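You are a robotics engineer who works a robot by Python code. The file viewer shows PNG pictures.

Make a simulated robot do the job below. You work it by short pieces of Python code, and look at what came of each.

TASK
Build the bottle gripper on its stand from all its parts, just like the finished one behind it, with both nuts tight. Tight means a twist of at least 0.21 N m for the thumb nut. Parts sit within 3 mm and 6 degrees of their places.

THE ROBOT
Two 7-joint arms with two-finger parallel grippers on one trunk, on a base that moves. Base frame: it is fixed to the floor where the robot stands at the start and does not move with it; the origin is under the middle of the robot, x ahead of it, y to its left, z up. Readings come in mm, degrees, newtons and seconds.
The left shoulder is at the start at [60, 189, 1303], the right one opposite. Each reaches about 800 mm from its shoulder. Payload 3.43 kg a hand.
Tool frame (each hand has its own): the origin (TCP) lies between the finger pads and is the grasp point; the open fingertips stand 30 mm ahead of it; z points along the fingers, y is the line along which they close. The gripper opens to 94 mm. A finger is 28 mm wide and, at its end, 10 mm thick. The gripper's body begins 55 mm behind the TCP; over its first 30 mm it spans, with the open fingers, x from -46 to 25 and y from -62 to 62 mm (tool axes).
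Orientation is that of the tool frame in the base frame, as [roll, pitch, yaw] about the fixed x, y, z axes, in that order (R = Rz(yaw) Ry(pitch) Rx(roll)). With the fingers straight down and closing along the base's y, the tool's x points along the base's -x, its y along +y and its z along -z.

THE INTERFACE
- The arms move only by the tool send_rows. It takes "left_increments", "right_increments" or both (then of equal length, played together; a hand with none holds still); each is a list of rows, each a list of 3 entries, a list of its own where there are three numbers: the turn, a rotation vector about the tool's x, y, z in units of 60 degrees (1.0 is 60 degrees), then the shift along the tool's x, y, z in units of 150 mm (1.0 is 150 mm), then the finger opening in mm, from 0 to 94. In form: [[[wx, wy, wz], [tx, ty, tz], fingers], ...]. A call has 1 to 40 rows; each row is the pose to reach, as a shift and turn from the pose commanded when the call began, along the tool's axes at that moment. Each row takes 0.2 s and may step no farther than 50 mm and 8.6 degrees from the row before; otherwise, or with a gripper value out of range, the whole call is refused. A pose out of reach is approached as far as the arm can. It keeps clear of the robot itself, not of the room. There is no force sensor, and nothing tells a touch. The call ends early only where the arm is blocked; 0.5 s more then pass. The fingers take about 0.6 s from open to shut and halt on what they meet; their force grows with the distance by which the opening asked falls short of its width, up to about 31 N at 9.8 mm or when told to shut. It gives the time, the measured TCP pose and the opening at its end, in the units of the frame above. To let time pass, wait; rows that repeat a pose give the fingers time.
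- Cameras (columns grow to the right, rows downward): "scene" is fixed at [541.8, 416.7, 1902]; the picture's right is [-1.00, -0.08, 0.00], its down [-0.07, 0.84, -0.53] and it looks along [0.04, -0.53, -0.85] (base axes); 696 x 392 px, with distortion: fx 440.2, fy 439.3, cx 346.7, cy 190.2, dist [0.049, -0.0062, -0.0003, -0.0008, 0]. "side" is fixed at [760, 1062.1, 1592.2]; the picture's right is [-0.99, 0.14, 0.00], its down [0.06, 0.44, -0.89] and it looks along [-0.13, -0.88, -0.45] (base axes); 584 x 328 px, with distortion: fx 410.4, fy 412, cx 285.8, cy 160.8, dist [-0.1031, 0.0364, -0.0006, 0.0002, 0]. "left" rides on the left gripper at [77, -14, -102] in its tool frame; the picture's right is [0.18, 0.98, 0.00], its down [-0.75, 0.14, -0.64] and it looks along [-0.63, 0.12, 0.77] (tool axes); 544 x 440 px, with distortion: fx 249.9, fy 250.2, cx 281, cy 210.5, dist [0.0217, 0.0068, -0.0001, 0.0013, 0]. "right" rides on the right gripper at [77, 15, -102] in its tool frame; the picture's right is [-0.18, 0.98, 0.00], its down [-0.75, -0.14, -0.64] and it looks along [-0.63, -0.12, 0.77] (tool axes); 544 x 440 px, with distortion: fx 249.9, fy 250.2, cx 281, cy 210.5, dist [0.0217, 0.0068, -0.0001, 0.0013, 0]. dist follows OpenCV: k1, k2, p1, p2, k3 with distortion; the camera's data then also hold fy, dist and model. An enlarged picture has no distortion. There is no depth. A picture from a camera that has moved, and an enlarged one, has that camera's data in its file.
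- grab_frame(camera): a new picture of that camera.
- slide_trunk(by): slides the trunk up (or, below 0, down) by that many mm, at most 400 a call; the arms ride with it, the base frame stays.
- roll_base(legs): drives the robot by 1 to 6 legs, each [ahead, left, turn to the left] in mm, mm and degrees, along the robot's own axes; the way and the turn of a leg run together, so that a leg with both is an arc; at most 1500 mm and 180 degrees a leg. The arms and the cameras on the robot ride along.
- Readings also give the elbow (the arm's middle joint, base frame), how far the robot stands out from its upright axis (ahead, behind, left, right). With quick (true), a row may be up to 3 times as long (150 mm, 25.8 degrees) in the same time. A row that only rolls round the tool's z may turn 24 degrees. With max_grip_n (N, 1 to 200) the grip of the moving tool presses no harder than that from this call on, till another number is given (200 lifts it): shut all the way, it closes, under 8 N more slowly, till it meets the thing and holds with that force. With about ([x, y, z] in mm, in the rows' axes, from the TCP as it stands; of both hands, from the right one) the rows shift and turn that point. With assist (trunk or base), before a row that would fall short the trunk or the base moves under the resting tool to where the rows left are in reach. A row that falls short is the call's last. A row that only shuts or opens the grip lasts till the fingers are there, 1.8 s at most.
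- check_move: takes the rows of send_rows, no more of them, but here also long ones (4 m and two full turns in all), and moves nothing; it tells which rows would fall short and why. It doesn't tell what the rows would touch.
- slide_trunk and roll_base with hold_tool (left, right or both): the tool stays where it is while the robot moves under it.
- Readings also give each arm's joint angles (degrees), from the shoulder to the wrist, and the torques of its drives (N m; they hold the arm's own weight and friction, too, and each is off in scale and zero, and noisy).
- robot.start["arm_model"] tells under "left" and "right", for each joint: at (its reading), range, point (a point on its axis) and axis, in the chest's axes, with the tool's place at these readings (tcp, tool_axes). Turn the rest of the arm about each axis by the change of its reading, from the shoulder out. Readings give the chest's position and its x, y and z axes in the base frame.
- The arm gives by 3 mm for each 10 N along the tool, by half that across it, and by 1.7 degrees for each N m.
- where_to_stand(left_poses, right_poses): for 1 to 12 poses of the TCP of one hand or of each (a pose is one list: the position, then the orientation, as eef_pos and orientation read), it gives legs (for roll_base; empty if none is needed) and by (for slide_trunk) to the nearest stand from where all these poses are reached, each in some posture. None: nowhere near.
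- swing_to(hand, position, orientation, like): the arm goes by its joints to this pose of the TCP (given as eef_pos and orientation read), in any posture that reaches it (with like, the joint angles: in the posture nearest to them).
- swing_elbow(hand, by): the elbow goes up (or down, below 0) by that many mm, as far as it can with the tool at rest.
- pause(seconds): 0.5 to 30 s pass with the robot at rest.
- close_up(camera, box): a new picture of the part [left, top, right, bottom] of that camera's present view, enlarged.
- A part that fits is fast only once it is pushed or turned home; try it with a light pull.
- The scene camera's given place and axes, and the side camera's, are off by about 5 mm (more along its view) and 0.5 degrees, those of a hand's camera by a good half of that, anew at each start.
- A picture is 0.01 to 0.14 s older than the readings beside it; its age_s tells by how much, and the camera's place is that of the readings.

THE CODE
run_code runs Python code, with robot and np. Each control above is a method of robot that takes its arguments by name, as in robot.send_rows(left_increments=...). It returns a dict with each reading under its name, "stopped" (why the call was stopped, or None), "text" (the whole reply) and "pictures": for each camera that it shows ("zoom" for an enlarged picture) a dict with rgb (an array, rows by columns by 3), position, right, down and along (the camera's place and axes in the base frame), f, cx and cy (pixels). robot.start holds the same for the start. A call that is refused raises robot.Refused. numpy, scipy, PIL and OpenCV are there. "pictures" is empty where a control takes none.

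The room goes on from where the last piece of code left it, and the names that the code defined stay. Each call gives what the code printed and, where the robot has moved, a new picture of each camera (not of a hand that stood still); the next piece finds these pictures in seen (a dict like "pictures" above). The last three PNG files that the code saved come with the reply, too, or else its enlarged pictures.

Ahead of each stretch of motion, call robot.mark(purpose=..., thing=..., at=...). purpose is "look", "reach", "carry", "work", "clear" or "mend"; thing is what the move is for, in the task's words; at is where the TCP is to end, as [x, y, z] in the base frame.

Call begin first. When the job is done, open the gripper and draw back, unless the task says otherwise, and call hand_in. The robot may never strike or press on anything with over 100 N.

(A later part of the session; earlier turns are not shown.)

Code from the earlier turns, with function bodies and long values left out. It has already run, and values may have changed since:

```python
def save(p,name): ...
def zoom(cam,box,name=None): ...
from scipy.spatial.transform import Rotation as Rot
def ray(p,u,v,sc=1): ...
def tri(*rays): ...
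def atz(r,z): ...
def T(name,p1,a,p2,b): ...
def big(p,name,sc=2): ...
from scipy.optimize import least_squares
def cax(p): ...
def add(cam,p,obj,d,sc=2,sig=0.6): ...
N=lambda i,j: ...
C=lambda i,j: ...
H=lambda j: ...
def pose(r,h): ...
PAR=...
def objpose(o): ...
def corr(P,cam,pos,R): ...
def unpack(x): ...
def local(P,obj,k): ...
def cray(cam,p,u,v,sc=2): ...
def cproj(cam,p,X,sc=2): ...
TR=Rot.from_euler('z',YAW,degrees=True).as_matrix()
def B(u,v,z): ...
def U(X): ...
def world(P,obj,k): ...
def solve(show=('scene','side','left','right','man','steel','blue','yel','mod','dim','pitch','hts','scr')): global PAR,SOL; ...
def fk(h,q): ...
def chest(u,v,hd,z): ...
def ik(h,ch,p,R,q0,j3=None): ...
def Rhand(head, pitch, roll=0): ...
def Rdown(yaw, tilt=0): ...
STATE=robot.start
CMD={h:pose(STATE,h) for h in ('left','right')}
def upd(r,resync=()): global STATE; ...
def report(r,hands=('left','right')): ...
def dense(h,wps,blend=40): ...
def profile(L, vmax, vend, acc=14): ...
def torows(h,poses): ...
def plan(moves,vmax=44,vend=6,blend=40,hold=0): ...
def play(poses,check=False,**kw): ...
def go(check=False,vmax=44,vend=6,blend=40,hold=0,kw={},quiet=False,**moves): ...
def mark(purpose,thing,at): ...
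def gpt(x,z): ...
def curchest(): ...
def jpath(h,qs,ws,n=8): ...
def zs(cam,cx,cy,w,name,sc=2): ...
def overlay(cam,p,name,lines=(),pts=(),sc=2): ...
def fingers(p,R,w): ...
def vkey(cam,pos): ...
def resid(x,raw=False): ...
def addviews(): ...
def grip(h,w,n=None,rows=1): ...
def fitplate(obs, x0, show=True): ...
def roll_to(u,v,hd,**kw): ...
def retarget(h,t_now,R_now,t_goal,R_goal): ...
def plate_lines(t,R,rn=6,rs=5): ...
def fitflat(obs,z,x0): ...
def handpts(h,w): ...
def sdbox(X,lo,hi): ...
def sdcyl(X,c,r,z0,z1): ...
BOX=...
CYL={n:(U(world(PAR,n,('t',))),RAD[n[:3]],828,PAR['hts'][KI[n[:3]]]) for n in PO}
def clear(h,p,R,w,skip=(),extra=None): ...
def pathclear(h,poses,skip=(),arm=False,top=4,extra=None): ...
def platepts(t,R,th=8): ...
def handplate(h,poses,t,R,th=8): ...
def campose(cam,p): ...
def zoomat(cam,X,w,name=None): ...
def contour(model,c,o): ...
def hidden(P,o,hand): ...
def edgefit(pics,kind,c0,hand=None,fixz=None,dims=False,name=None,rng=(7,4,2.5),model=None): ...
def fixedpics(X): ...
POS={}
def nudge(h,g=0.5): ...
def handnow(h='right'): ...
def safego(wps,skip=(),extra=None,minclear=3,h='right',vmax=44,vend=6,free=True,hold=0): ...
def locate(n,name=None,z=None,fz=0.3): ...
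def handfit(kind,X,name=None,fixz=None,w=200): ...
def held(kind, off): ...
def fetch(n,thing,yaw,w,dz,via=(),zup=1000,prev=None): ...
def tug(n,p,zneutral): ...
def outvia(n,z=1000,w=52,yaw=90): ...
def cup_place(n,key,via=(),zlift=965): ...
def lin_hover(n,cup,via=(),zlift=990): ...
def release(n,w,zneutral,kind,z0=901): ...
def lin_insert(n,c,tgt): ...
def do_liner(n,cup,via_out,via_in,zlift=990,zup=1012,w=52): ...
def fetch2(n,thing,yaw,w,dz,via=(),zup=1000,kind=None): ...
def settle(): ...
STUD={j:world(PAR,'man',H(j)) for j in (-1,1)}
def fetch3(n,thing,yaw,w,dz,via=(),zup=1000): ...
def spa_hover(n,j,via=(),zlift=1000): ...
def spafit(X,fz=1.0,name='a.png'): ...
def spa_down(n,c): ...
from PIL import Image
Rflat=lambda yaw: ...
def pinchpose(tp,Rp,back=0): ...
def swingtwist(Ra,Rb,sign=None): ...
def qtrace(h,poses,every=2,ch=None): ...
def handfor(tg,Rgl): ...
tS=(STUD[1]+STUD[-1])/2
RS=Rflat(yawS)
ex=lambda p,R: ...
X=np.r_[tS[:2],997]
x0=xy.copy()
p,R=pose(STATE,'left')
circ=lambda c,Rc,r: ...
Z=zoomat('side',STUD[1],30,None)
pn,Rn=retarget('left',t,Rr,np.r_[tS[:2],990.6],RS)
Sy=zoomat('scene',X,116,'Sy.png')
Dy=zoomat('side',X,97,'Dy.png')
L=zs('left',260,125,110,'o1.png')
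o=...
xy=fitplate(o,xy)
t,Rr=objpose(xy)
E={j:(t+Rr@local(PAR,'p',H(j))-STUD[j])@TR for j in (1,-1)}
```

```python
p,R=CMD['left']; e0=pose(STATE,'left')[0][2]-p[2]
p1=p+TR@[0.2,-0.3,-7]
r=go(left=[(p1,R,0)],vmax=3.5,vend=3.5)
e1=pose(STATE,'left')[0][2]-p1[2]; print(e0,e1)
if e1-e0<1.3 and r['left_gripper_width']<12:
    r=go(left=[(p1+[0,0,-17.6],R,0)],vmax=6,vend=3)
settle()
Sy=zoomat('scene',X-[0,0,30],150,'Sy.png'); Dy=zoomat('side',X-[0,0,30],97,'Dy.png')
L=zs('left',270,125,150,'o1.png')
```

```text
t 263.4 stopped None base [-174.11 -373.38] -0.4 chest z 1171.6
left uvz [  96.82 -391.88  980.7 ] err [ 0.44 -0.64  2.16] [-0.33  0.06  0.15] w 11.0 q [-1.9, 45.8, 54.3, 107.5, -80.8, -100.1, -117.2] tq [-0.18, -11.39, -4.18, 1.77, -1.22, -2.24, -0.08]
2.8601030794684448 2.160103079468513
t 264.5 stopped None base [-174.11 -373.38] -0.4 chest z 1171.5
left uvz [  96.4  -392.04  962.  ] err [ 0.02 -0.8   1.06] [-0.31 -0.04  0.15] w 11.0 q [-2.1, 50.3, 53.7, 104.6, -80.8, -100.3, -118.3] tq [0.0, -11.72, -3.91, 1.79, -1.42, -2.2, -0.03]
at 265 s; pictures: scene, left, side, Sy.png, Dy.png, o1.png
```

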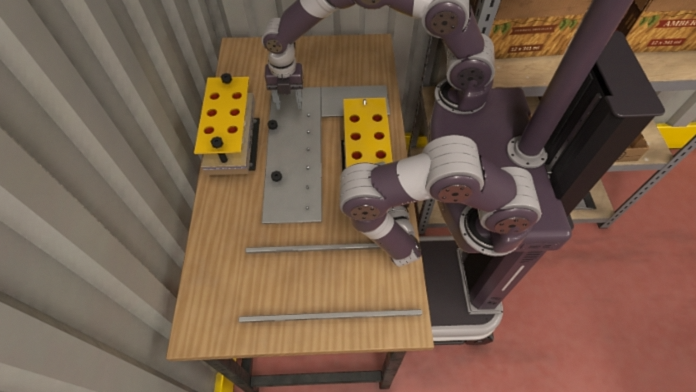

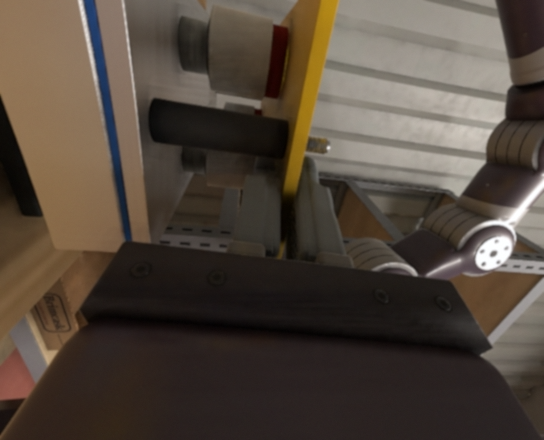

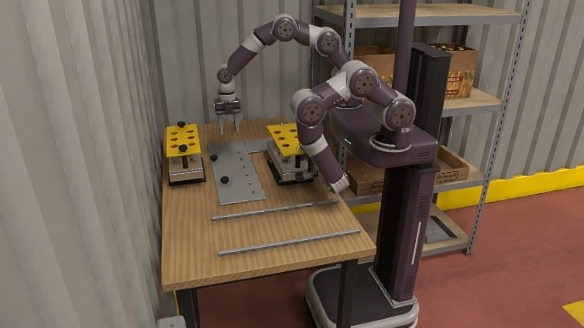

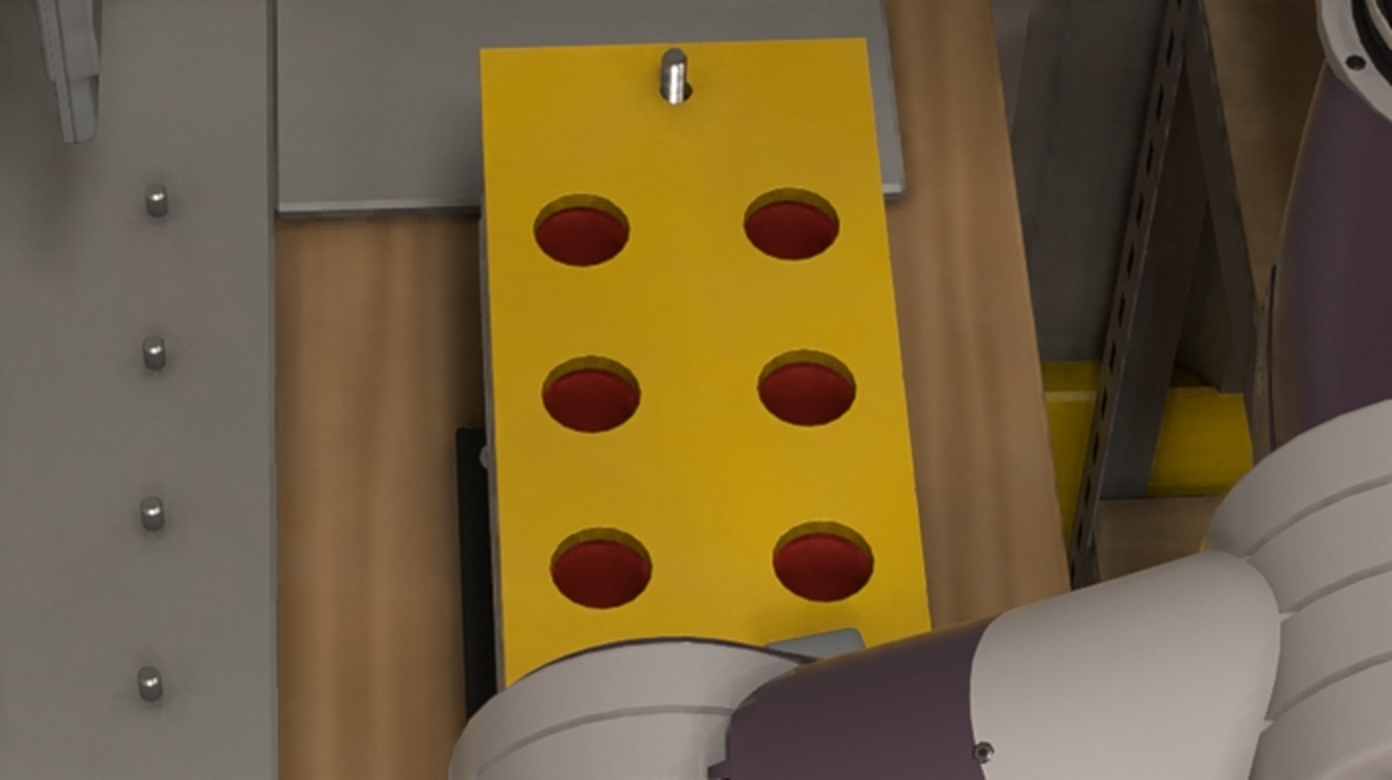

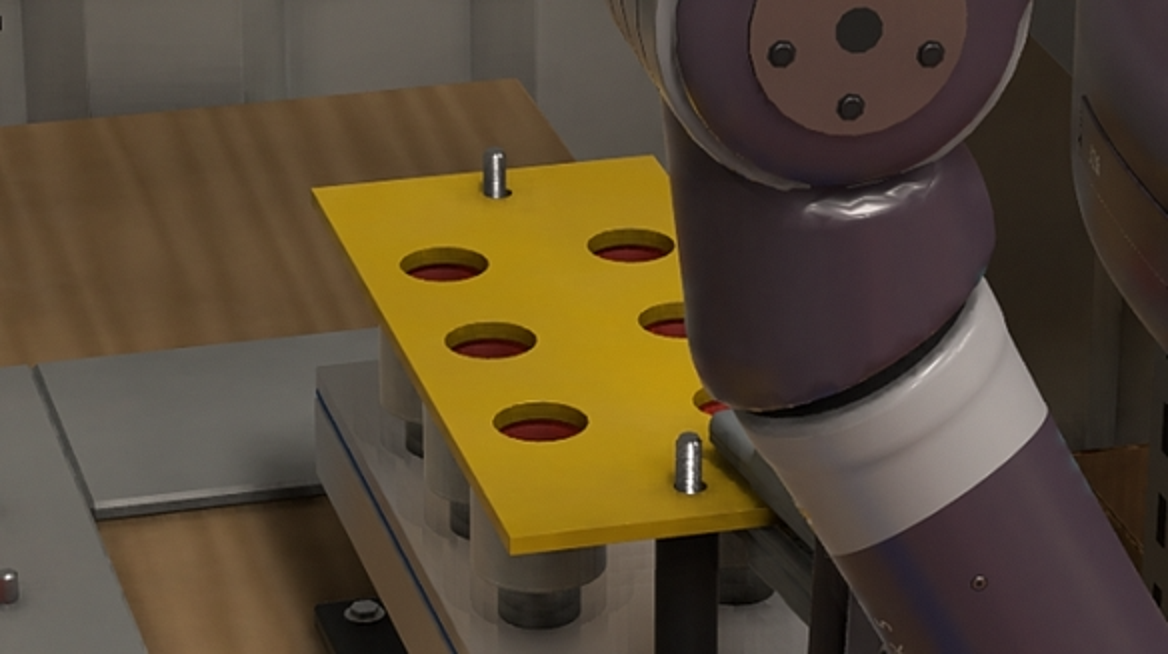

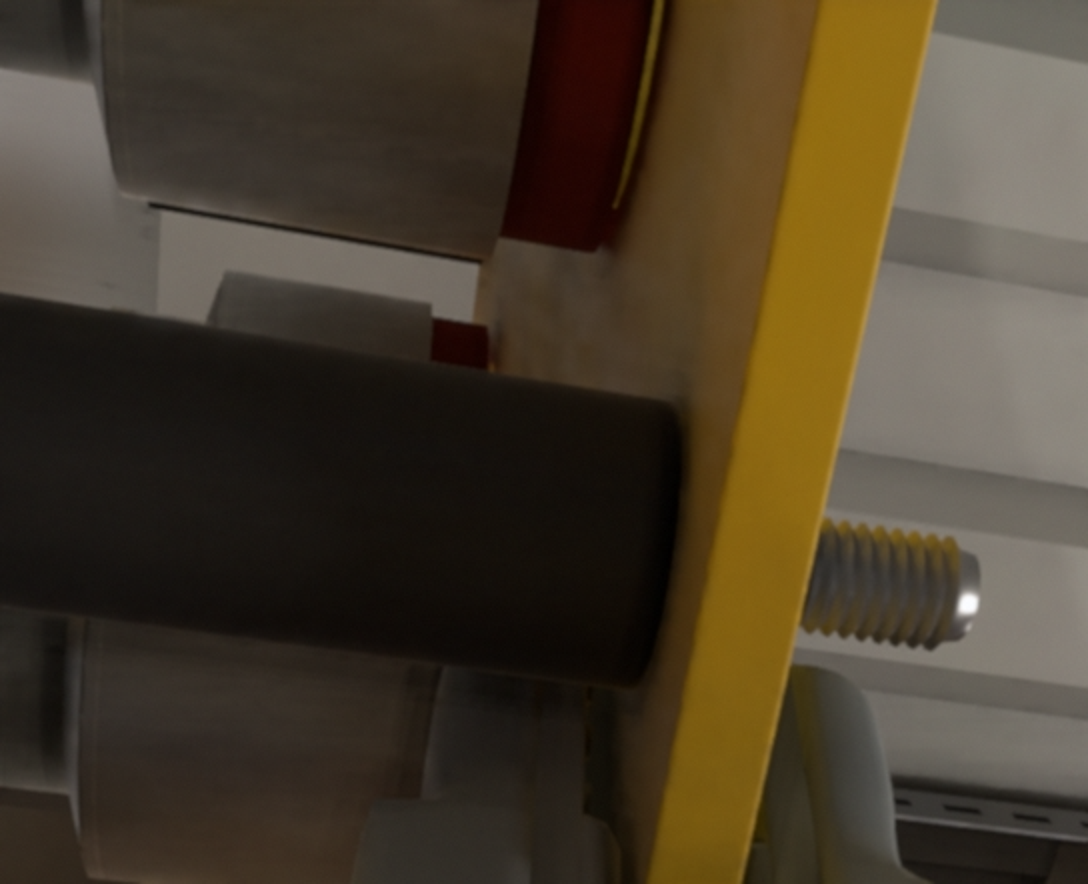

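```python
ZB=zoomat('right',POS['nutB']-[0,0,8],90,'o1.png')
a=zoomat('side',POS['nutA']-[0,0,8],24); b=zoomat('side',POS['nutB']-[0,0,8],24)
c=zoomat('side',world(PAR,'mod',H(1))-[0,0,8],24); d=zoomat('side',world(PAR,'mod',H(-1))-[0,0,8],24)
Image.fromarray(np.vstack([np.hstack([a['rgb'],b['rgb']]),np.hstack([c['rgb'],d['rgb']])]).astype(np.uint8)).save('o2.png')
a2=zoomat('scene',POS['nutA']-[0,0,8],30); b2=zoomat('scene',POS['nutB']-[0,0,8],30)
c2=zoomat('scene',world(PAR,'mod',H(1))-[0,0,8],30); d2=zoomat('scene',world(PAR,'mod',H(-1))-[0,0,8],30)
Image.fromarray(np.vstack([np.hstack([a2['rgb'],b2['rgb']]),np.hstack([c2['rgb'],d2['rgb']])]).astype(np.uint8)).save('o3.png')
```

```text
at 265 s; pictures: o1.png, o2.png, o3.png
```

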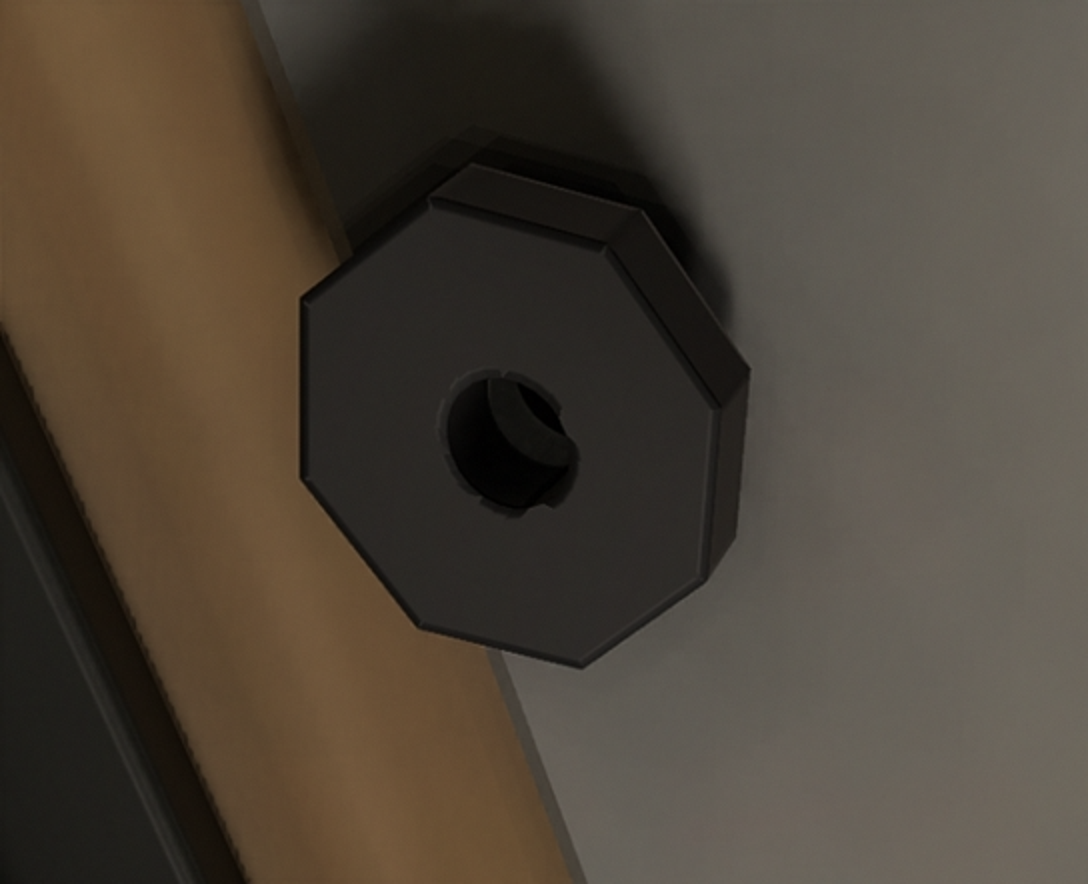

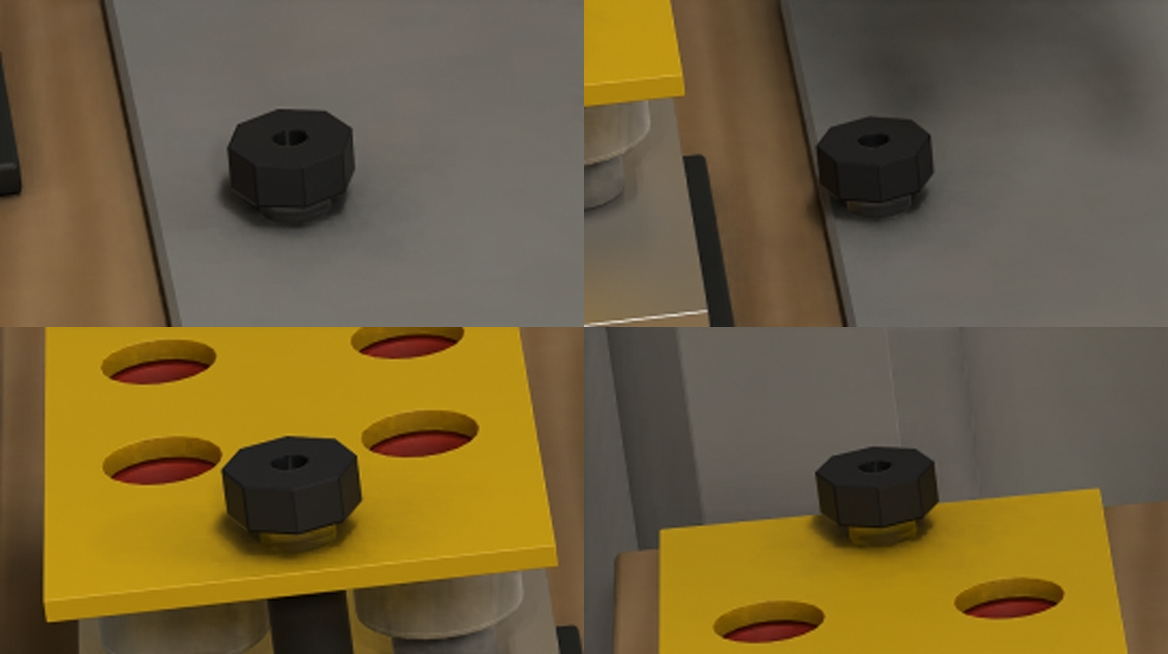

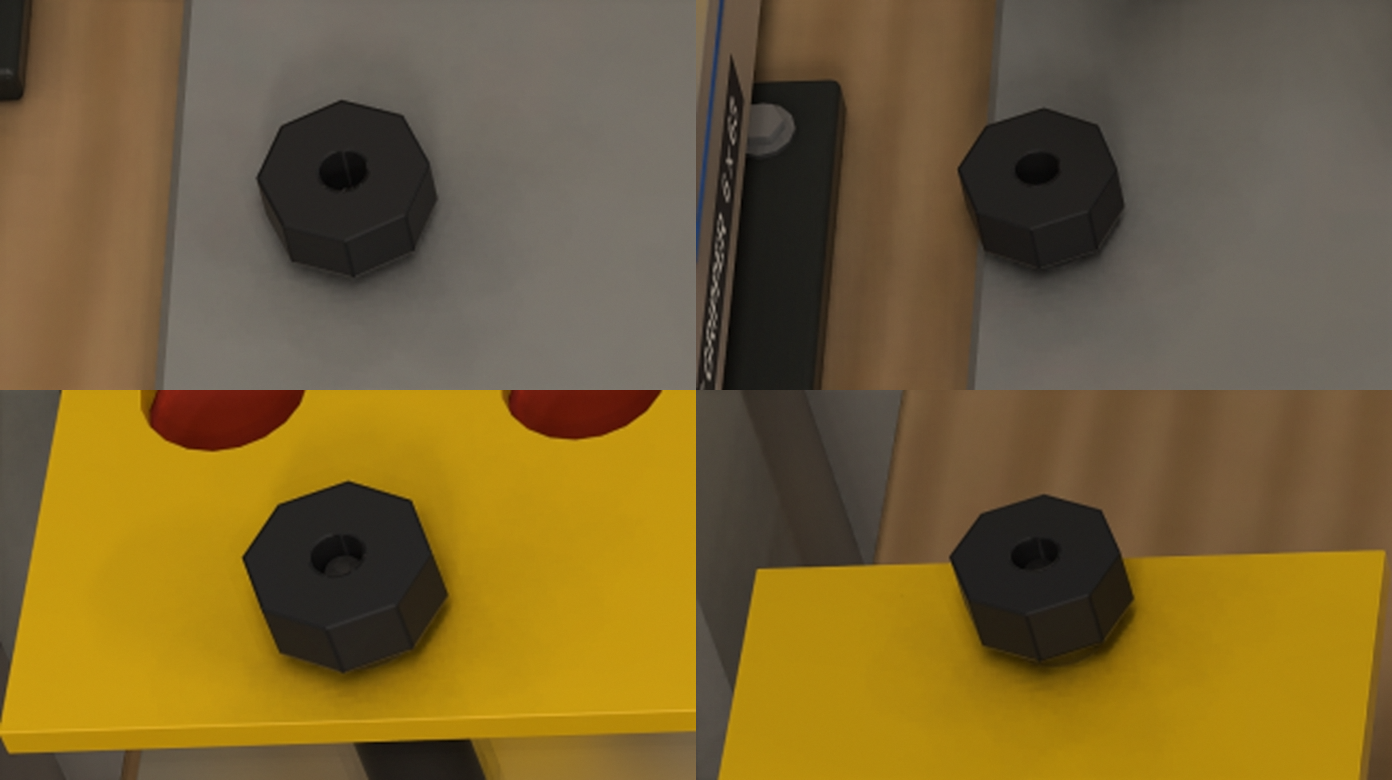

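```python
def octv(c,yaw,r,ks,dz=0,Rn=None):
    Rn=TR if Rn is None else Rn
    return np.array([c+Rn@np.array([r*np.cos(np.radians(yaw+22.5+45*k)),r*np.sin(np.radians(yaw+22.5+45*k)),dz]) for k in ks])
def octfit(obs,c0,fixz=None,r0=None):
    # obs: (cam,pic,sc,top pixels,lower pixels); yaw = direction of a flat's normal
    best=None
    for y0 in (0,15,30):
        def f(x):
            c=np.r_[x[:2],x[2] if fixz is None else fixz]; r=[]
            for cam,p,sc,top,low in obs:
                for px,dz in ((top,0),(low,-x[5])):
                    if len(px):
                        uv=cproj(cam,p,octv(c,x[3],x[4],range(8),dz),sc); px=np.array(px,float)
                        d=px[:,None]-uv[None]; k=np.linalg.norm(d,axis=2).argmin(1)
                        s=np.linalg.norm(uv[0]-uv[4])/35
                        r+=list((d[np.arange(len(px)),k]/s).ravel())
            return np.r_[r,(x[2]-c0[2])*.01,(x[5]-13)*.01,0 if r0 is None else (x[4]-r0)*5]
        s=least_squares(f,np.r_[c0,y0,17.3,13])
        if best is None or s.cost<best.cost: best=s
    x=best.x; print('uvz',U(x[:3]),'flat normal',round(x[3]%45,1),'r',round(x[4],2),'head h',round(x[5],2),'rms mm',round(np.sqrt((best.fun**2).mean()),2)); return x
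oB=[('right',ZB,2,[(430,200),(606,248),(716,408),(706,580),(583,668),(420,628),(301,478),(301,298)],[(474,163),(641,209),(750,371),(736,539)]),
    ('scene',b2,1,[(x-696,y) for x,y in [(1044,108),(1099,124),(1116,170),(1092,212),(1033,229),(976,213),(958,170),(987,123)]],[(1124-696,205),(1099-696,251),(1041-696,269),(984-696,252)])]
xB=octfit(oB,POS['nutB'])
oA=[('scene',a2,1,[(343,100),(402,116),(429,165),(407,218),(345,240),(283,225),(257,179),(280,128)],[(437,198),(415,250),(355,277),(292,260)]),
    ('side',a,1,[(280,109),(325,111),(352,127),(349,152),(303,170),(256,165),(227,149),(237,124)],[(303,207),(257,203),(229,185),(349,190)])]
xA=octfit(oA,POS['nutA'])
```

```text
uvz [ 405.65 -676.55  847.62] flat normal 20.9 r 15.97 head h 11.84 rms mm 0.3
uvz [ 384.29 -481.51  848.47] flat normal 26.4 r 16.07 head h 10.96 rms mm 0.37
at 265 s; pictures: none, as the robot has not moved
```

```python
np.set_printoptions(precision=1)
for k in [C(1,1),C(-1,1),C(1,-1),C(-1,-1)]: print(k,U(world(PAR,'mod',k)))
POS['nutB']=np.r_[xB[:2],848.0]; POS['nutA']=np.r_[xA[:2],848.0]
for n in ('nutA','nutB'): CYL[n]=(U(POS[n]),16,828,848)
for n,f in (('nutB',20.9),('nutA',26.4)):
    for yaw in f+np.array([-90,-45,0,45,90]):
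        g=POS[n]+[0,0,16.5]; R=Rdown(yaw)
        c=clear('right',g,R,42,skip=[n,'tray1','table'])
        q,e,J=ik('right',curchest(),g,R,[-10,70,10,50,0,45,10-yaw])
        q2,e2,J=ik('right',curchest(),g+[0,0,60],R,[-10,70,10,50,0,45,10-yaw])
        print(n,round(yaw,1),sorted([(round(v,1),k) for k,v in c.items()])[:2],q.round(0),round(e,1),round(e2,1))
for j in (1,-1):
    for yaw in (90,0,-90):
        q,e,J=ik('right',curchest(),STUD[j]+[0,0,36],Rdown(yaw),[0,10,70,90,0,0,-yaw]); print(j,yaw,q.round(0),round(e,1))
Z=zoomat('scene',CMD['right'][0]+[0,0,80],70,'o1.png')
p,R=pose(STATE,'right')
Z=zoomat('side',p+[0,0,70],70,None)
overlay('side',Z,'o2.png',[[p+R@[x,y,z] for x,y in ((-24,-48),(24,-48),(24,48),(-24,48),(-24,-48))] for z in (-55,-72,-114)]+[[p+R@[x,y,z] for x,y in ((-46,-17),(-24,-17),(-24,17),(-46,17),(-46,-17))] for z in (-76,-114)])
```

```text
('c', 1, 1) [ 579.9 -480.5  966.7]
('c', -1, 1) [ 460.9 -480.5  966.7]
('c', 1, -1) [ 580.  -755.3  966.7]
('c', -1, -1) [ 460.9 -755.3  966.7]
nutB -69.1 [(np.float64(0.8), 'model'), (np.float64(122.9), 'tray2')] [12. 68. 10. 55.  0. 47. 56.] 0.0 0.0
nutB -24.1 [(np.float64(4.3), 'model'), (np.float64(126.1), 'tray2')] [12. 68. 10. 55.  0. 47. 11.] 0.0 0.0
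nutB 20.9 [(np.float64(4.3), 'model'), (np.float64(136.6), 'man')] [ 12.  68.  10.  55.   0.  47. -34.] 0.0 0.0
nutB 65.9 [(np.float64(0.6), 'model'), (np.float64(123.4), 'tray2')] [ 12.  68.  10.  55.   0.  47. -79.] 0.0 0.0
nutB 110.9 [(np.float64(0.8), 'model'), (np.float64(122.9), 'tray2')] [  12.   68.   10.   55.    0.   47. -124.] 0.0 0.0
nutA -63.6 [(np.float64(21.8), 'model'), (np.float64(144.7), 'man')] [-9. 63. 10. 67.  0. 40. 73.] 0.0 0.0
nutA -18.6 [(np.float64(25.6), 'model'), (np.float64(113.0), 'cupA')] [-9. 63. 10. 67.  0. 40. 28.] 0.0 0.0
nutA 26.4 [(np.float64(26.0), 'model'), (np.float64(105.4), 'cupC')] [ -9.  63.  10.  67.   0.  40. -17.] 0.0 0.0
nutA 71.4 [(np.float64(23.3), 'model'), (np.float64(145.3), 'man')] [ -9.  63.  10.  67.   0.  40. -62.] 0.0 0.0
nutA 116.4 [(np.float64(21.8), 'model'), (np.float64(138.5), 'nutB')] [  -9.   63.   10.   67.    0.   40. -107.] 0.0 0.0
1 90 [-34. -18.  64.  95.   0.  40. -56.] 0.0
1 0 [-34. -18.  64.  95.   0.  40.  34.] 0.0
1 -90 [-34. -18.  64.  95.   0.  39. 124.] 0.0
-1 90 [  17.  -18.   54.  110.    0.   33. -108.] 0.0
-1 0 [ 17. -18.  54. 110.   0.  33. -18.] 0.0
-1 -90 [ 17. -18.  54. 110.   0.  33.  72.] 0.0
at 265 s; pictures: o1.png, o2.png
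```

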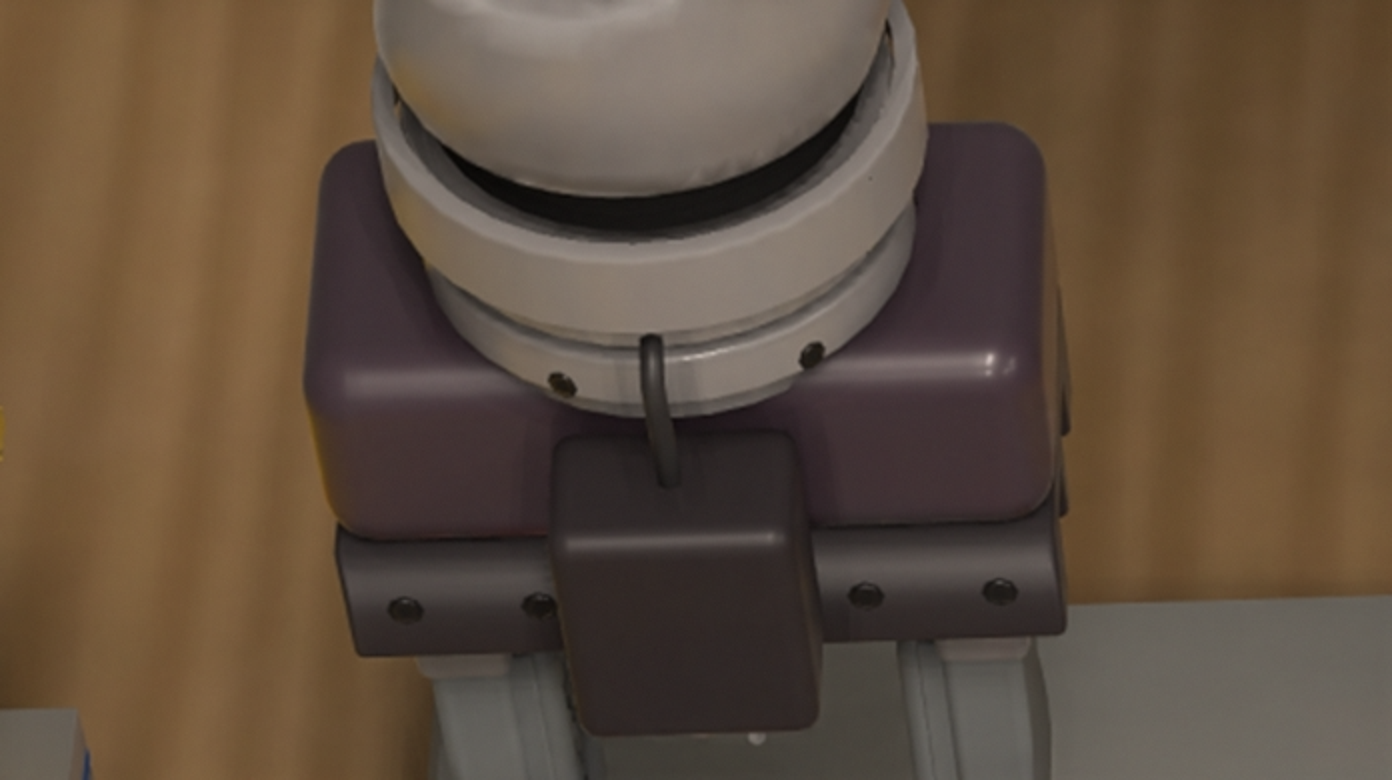

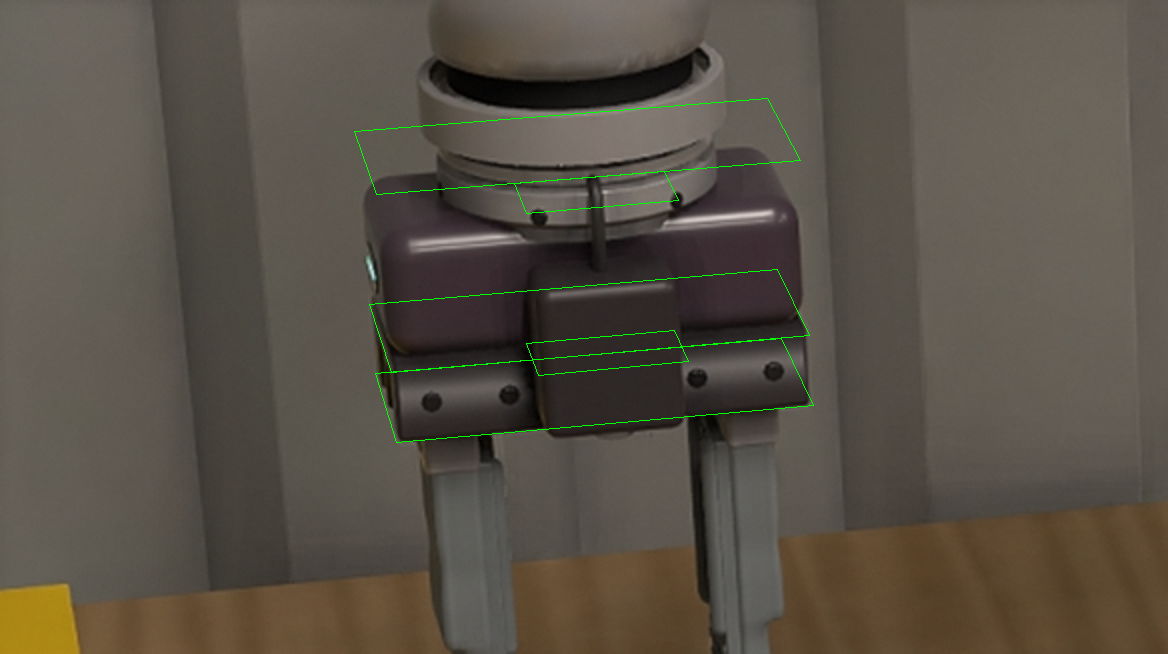

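```python
BOX['model']=((460.9,-755.3,820),(580,-480.5,990))
p,R=pose(STATE,'left'); pc,Rc=CMD['left']
pk=B(72,-195,975)
mark('clear','yellow plate',pk)
grip('left',26)
lw=[(pc-60*Rc[:,2]+[0,0,1],Rc,26,20),(pk,Rhand(-80,2,0),26)]
pl=plan({'left':lw},vmax=44,vend=10)['left']
pathclear('left',pl,top=4); print('to plate',handplate('left',pl,np.r_[tS[:2],966.3],RS,6))
r=play({'left':pl},check=True); assert 'every row' in r['text']
r=play({'left':pl}); report(r,['left'])
BOX['yel']=((66.7,-656,960.3),(185.7,-381,966.3))
RB=Rdown(20.9); gB=POS['nutB']+[0,0,16.5]
mark('reach','thumb nut',gB)
safego([(B(368,-664,945),Rdown(32),46,20),(gB+TR@[-6,0,23],RB,46)],skip=['tray1','table'],vend=6,minclear=3)
settle()
ZB=zoomat('right',POS['nutB']-[0,0,6],110,'o1.png')
Sy=zoomat('scene',X-[0,0,30],150,'Sy.png'); Dy=zoomat('side',X-[0,0,45],97,'Dy.png')
```

```text
width 26.4 t 265.7 [-0.29, -9.91, -3.35, 1.65, -0.56, -1.03, -0.04]
left clearances [('spaA', 4.5), ('stud1', 9.7), ('cupB', 23.0), ('linA', 24.9)]
to plate 6.48398089472909
8 rows: every row is in reach
t 268.0 stopped None base [-174.1 -373.4] -0.4 chest z 1171.9
left uvz [  70.5 -195.6  976.1] err [-1.5 -0.6  1.1] [-0.3 -0.5  0.2] w 26.4 q [52.8, 43.5, 46.0, 104.0, -131.1, -79.3, -100.6] tq [-0.25, -9.97, -4.12, 1.38, -0.26, -1.1, -0.07]
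right clearances [('nutB', 11.1), ('model', 11.2), ('yel', 114.4)]
t 271.0 stopped None base [-174.1 -373.4] -0.4 chest z 1171.9
right uvz [ 399.7 -678.9  887.6] err [ 0.  -2.3  0.1] [ 0.   0.2 -0.3] w 46.4 q [12.7, 59.4, 20.9, 50.9, 0.0, 49.0, -33.5] tq [-0.56, -15.89, -10.0, -2.76, -0.2, 0.01, -0.01]
at 271 s; pictures: scene, right, left, side, o1.png, Sy.png, Dy.png
```

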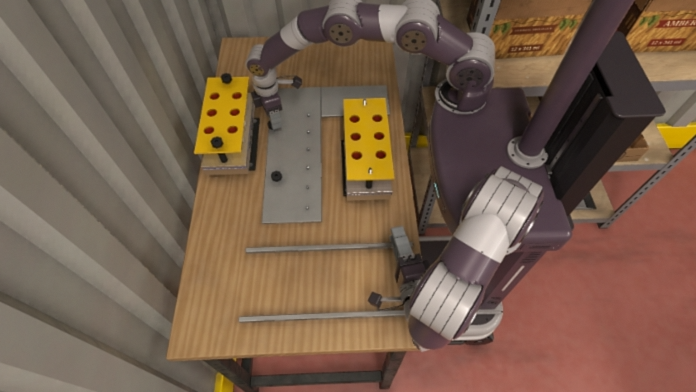

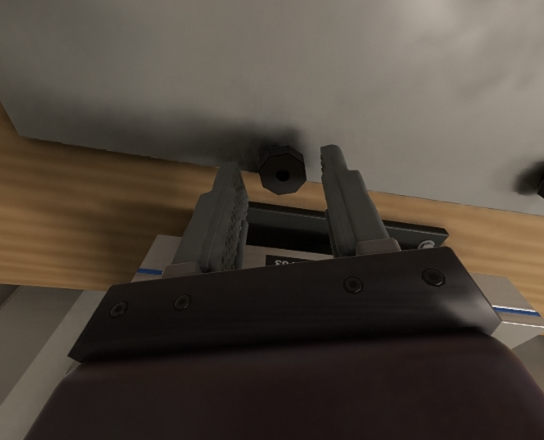

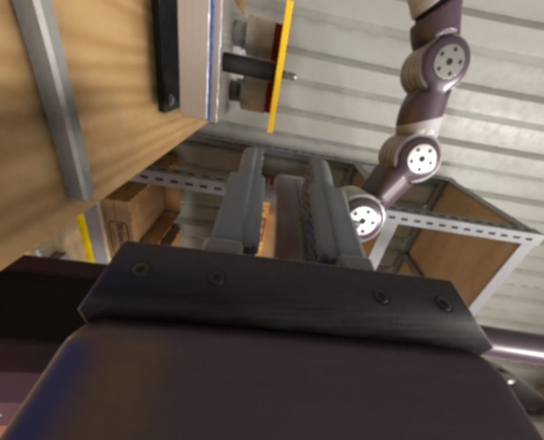

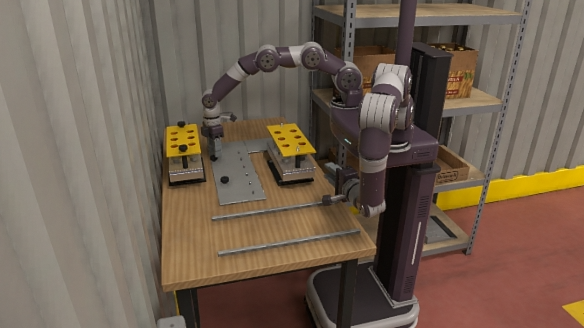

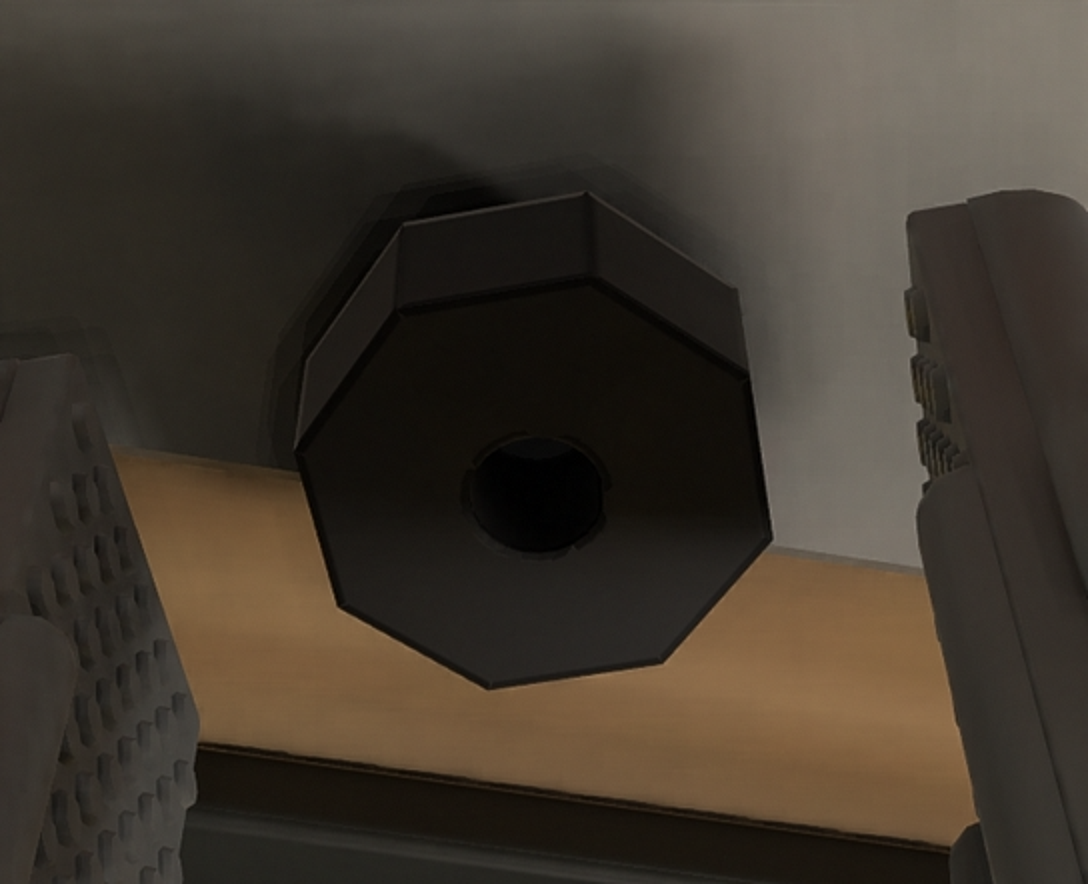

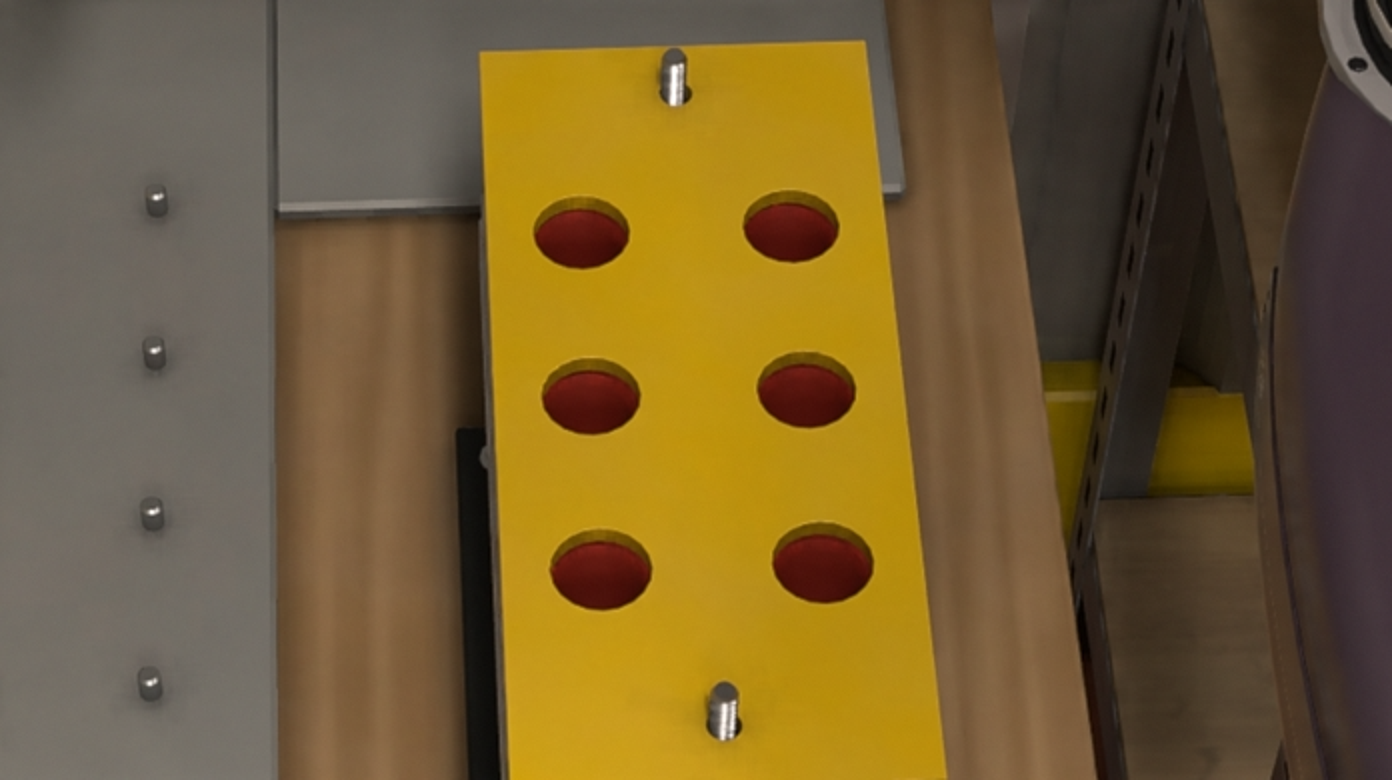

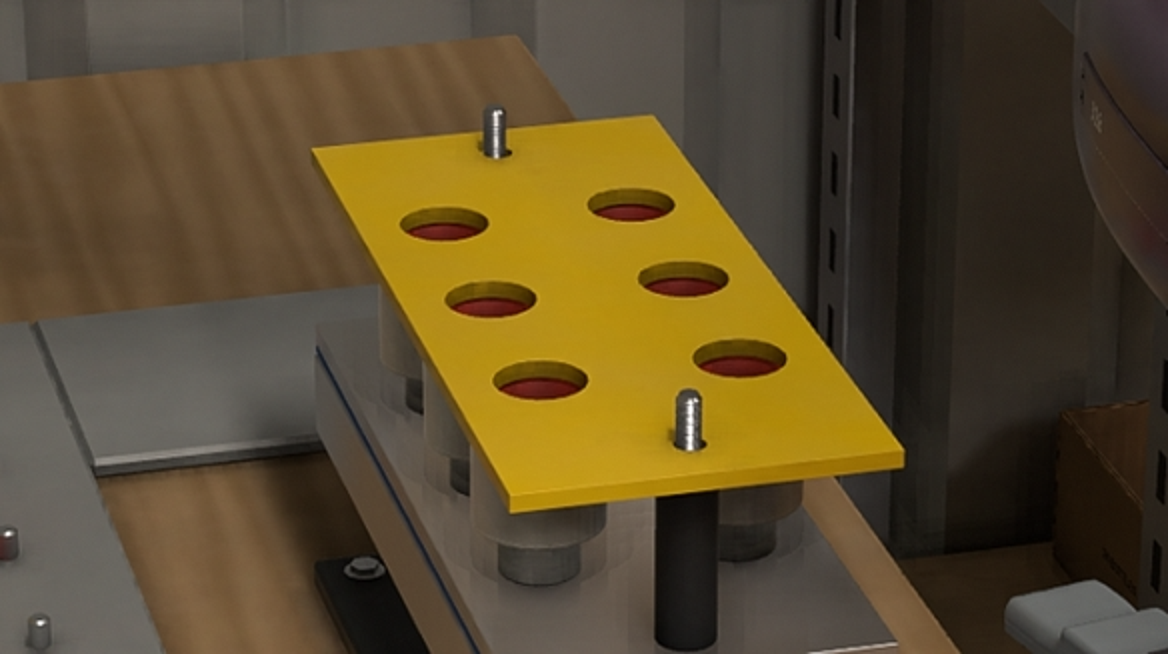

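```python
np.set_printoptions(precision=2)
o=[('scene',Sy,{C(1,-1):(479.5,52),C(-1,-1):(865,40.5),N(1,-1):(581.5,232.5),N(1,0):(591,396),N(1,1):(601,569.5),N(-1,1):(823,562.5),N(-1,0):(806.5,389.5),N(-1,-1):(791,226.5)}),
   ('side',Dy,{C(1,-1):(311,149),C(-1,-1):(653,115),C(1,1):(510,497),C(-1,1):(904,451),N(1,-1):(444,223.5),N(1,0):(491,299),N(1,1):(540.5,380),N(-1,-1):(631,204.5),N(-1,0):(683.5,279),N(-1,1):(740,357.5)})]
x0=xy.copy(); x0[2]=966.3
xy=fitplate(o,x0)
for j,a_,b_ in ((1,(724,691),(688.5,394)),(-1,(674,56),(495,108))):
    Xs,e=tri(cray('scene',Sy,*a_),cray('side',Dy,*b_)); print(j,U(Xs),e,U(STUD[j]))
oB=[('right',ZB,2,[(398,313),(594,278),(749,380),(773,541),(664,663),(489,689),(338,607),(294,451)],[(401,224),(587,192),(738,289),(304,362)])]
xB2=octfit(oB,POS['nutB'],r0=16.0)
xB3=octfit(oB,POS['nutB'],fixz=848.0)
p,R=pose(STATE,'right'); print((xB2[:3]-p)@R,(np.r_[xB3[:2],848]-p)@R)
```

```text
plate uvz [ 125.44 -518.31  965.62] yaw -0.09 tilts [-0.06  0.01] rms px 0.53
1 [ 126.39 -400.34  982.24] 0.06307165505632416 [ 126.31 -400.61  982.  ]
-1 [ 126.08 -636.33  981.74] 0.2664015218504677 [ 126.17 -636.4   982.  ]
uvz [ 406.36 -677.01  848.06] flat normal 20.6 r 16.0 head h 11.96 rms mm 0.1
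uvz [ 406.4 -677.   848. ] flat normal 20.6 r 16.01 head h 11.97 rms mm 0.1
[-7.07 -0.69 39.51] [-7.11 -0.69 39.57]
at 271 s; pictures: none, as the robot has not moved
```

```python
off=(xB2[:3]-p)@R; pc,Rc=CMD['right']
g=pc+R@(off-[0,0,16.5])
g[:2]=0.5*g[:2]+0.5*xB2[:2]
print(U(pc),U(g))
r=go(right=[(g,Rc,42)],vmax=12,vend=4)
p,R=pose(STATE,'right'); print('nut in tool',(xB2[:3]-p)@R)
grip('right',0,n=15)
w=STATE['right_gripper_width']; assert 25<w<33
settle()
ZN=zoomat('right',p+R@[0,0,20],110,'o1.png')
```

```text
[ 399.65 -677.71  887.55] [ 406.39 -676.43  864.51]
t 272.7 stopped None base [-174.11 -373.38] -0.4 chest z 1171.9
right uvz [ 406.13 -679.51  863.2 ] err [-0.26 -3.08 -1.31] [-0.2  -0.18 -0.23] w 42.4 q [12.5, 64.5, 19.6, 47.2, 0.0, 48.6, -33.4] tq [-0.27, -15.49, -10.57, -3.11, -0.19, 0.14, -0.09]
nut in tool [-1.1   2.31 15.13]
width 29.2 t 274.1 [-0.58, -16.22, -10.27, -2.86, -0.19, 0.06, -0.03]
at 274 s; pictures: scene, right, side, o1.png
```

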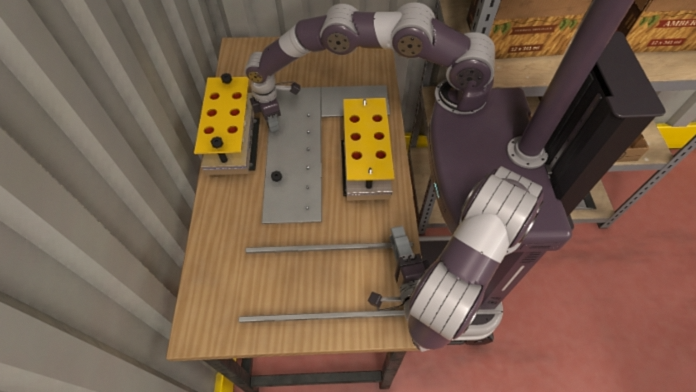

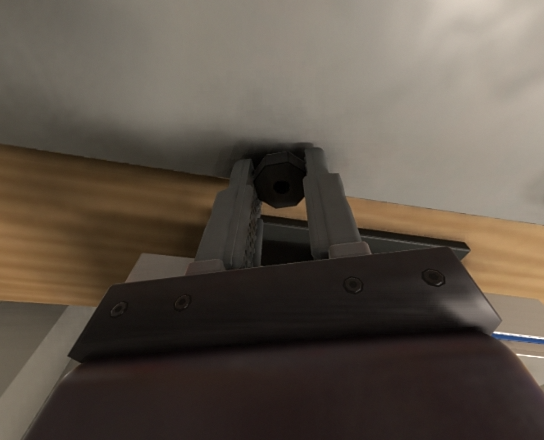

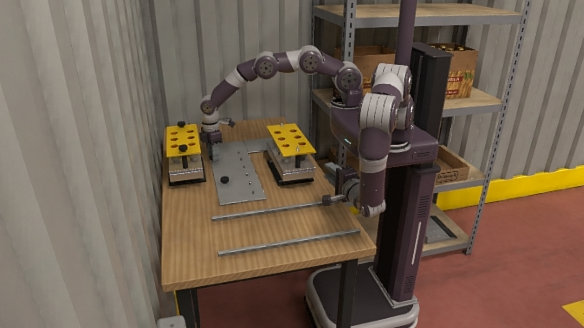

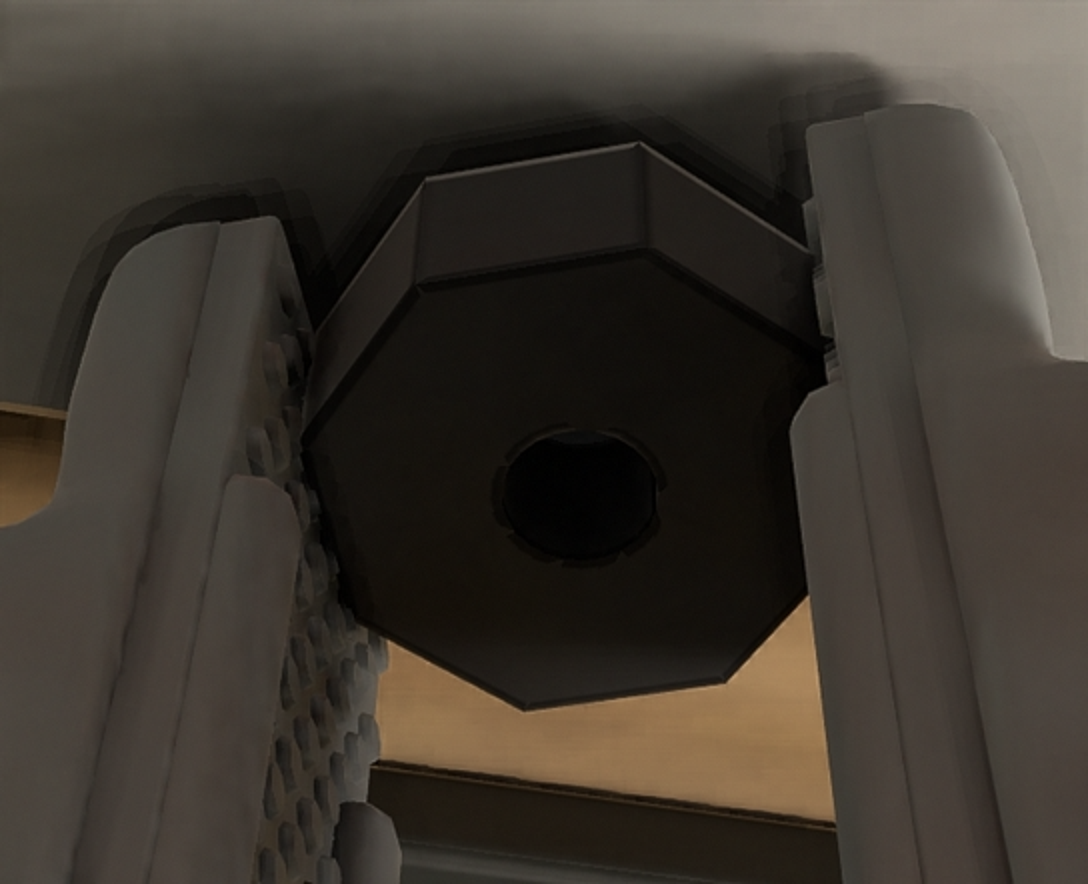

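```python
p,R=pose(STATE,'right')
def nutin(Z,top,low):
    p,R=pose(STATE,'right')
    def f(x):
        Rn=R@np.diag([1.,-1,-1])@Rot.from_euler('xy',x[4:6],degrees=True).as_matrix(); r=[]
        for px,dz in ((top,0),(low,-12)):
            uv=cproj('right',Z,octv(p+R@x[:3],x[3],16,range(8),dz,Rn)); px=np.array(px,float)
            d=px[:,None]-uv[None]; k=np.linalg.norm(d,axis=2).argmin(1); r+=list(d[np.arange(len(px)),k].ravel()/17)
        return np.r_[r,x[4:6]*0.05,x[1]*0.3]
    s=least_squares(f,[0,0,15,0,0,0]); print('nut in tool',s.x,'rms',np.sqrt((s.fun**2).mean()).round(2)); return s.x
xi=nutin(ZN,[(418,291),(648,249),(727,684),(525,712),(303,441)],[(425,180),(641,142)])
OFF=xi[:3].copy()
R1=Rdown(110); hov=STUD[-1]+[0,0,20+27]-R1@OFF
mark('carry','thumb nut',hov-[0,0,29])
pc,Rc=CMD['right']
wps=[(pc+TR@[-2,0,10],Rc,0,4),(B(370,-672,915),Rdown(26),0,25),(B(255,-650,1050),Rdown(75),0,45),(hov+[0,0,6],Rdown(108),0,6),(hov,R1,0)]
safego(wps,skip=['tray1','table','nutB'],extra=held('nut',OFF),vend=5,minclear=3)
settle()
ZN=zoomat('right',pose(STATE,'right')[0]+[0,0,-35],120,'o1.png')
Sy=zoomat('scene',STUD[-1]+[0,0,15],50,'Sy.png'); Dy=zoomat('side',STUD[-1]+[0,0,20],44,'Dy.png')
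```

```text
nut in tool [-0.64  2.23 15.24 -0.32  0.15  0.19] rms 0.21
right clearances [('model', 4.2), ('stud-1', 26.5), ('yel', 41.7)]
t 277.5 stopped None base [-174.11 -373.38] -0.4 chest z 1180.9
right uvz [ 127.87 -637.64 1043.5 ] err [-0.62 -1.39 -0.74] [-0.28 -0.1  -0.26] w 29.2 q [17.1, -9.9, 39.0, 119.0, -0.4, 31.8, -126.8] tq [-0.2, -5.28, -7.55, -1.55, -0.09, 0.04, -0.04]
at 278 s; pictures: scene, right, side, o1.png, Sy.png, Dy.png
```

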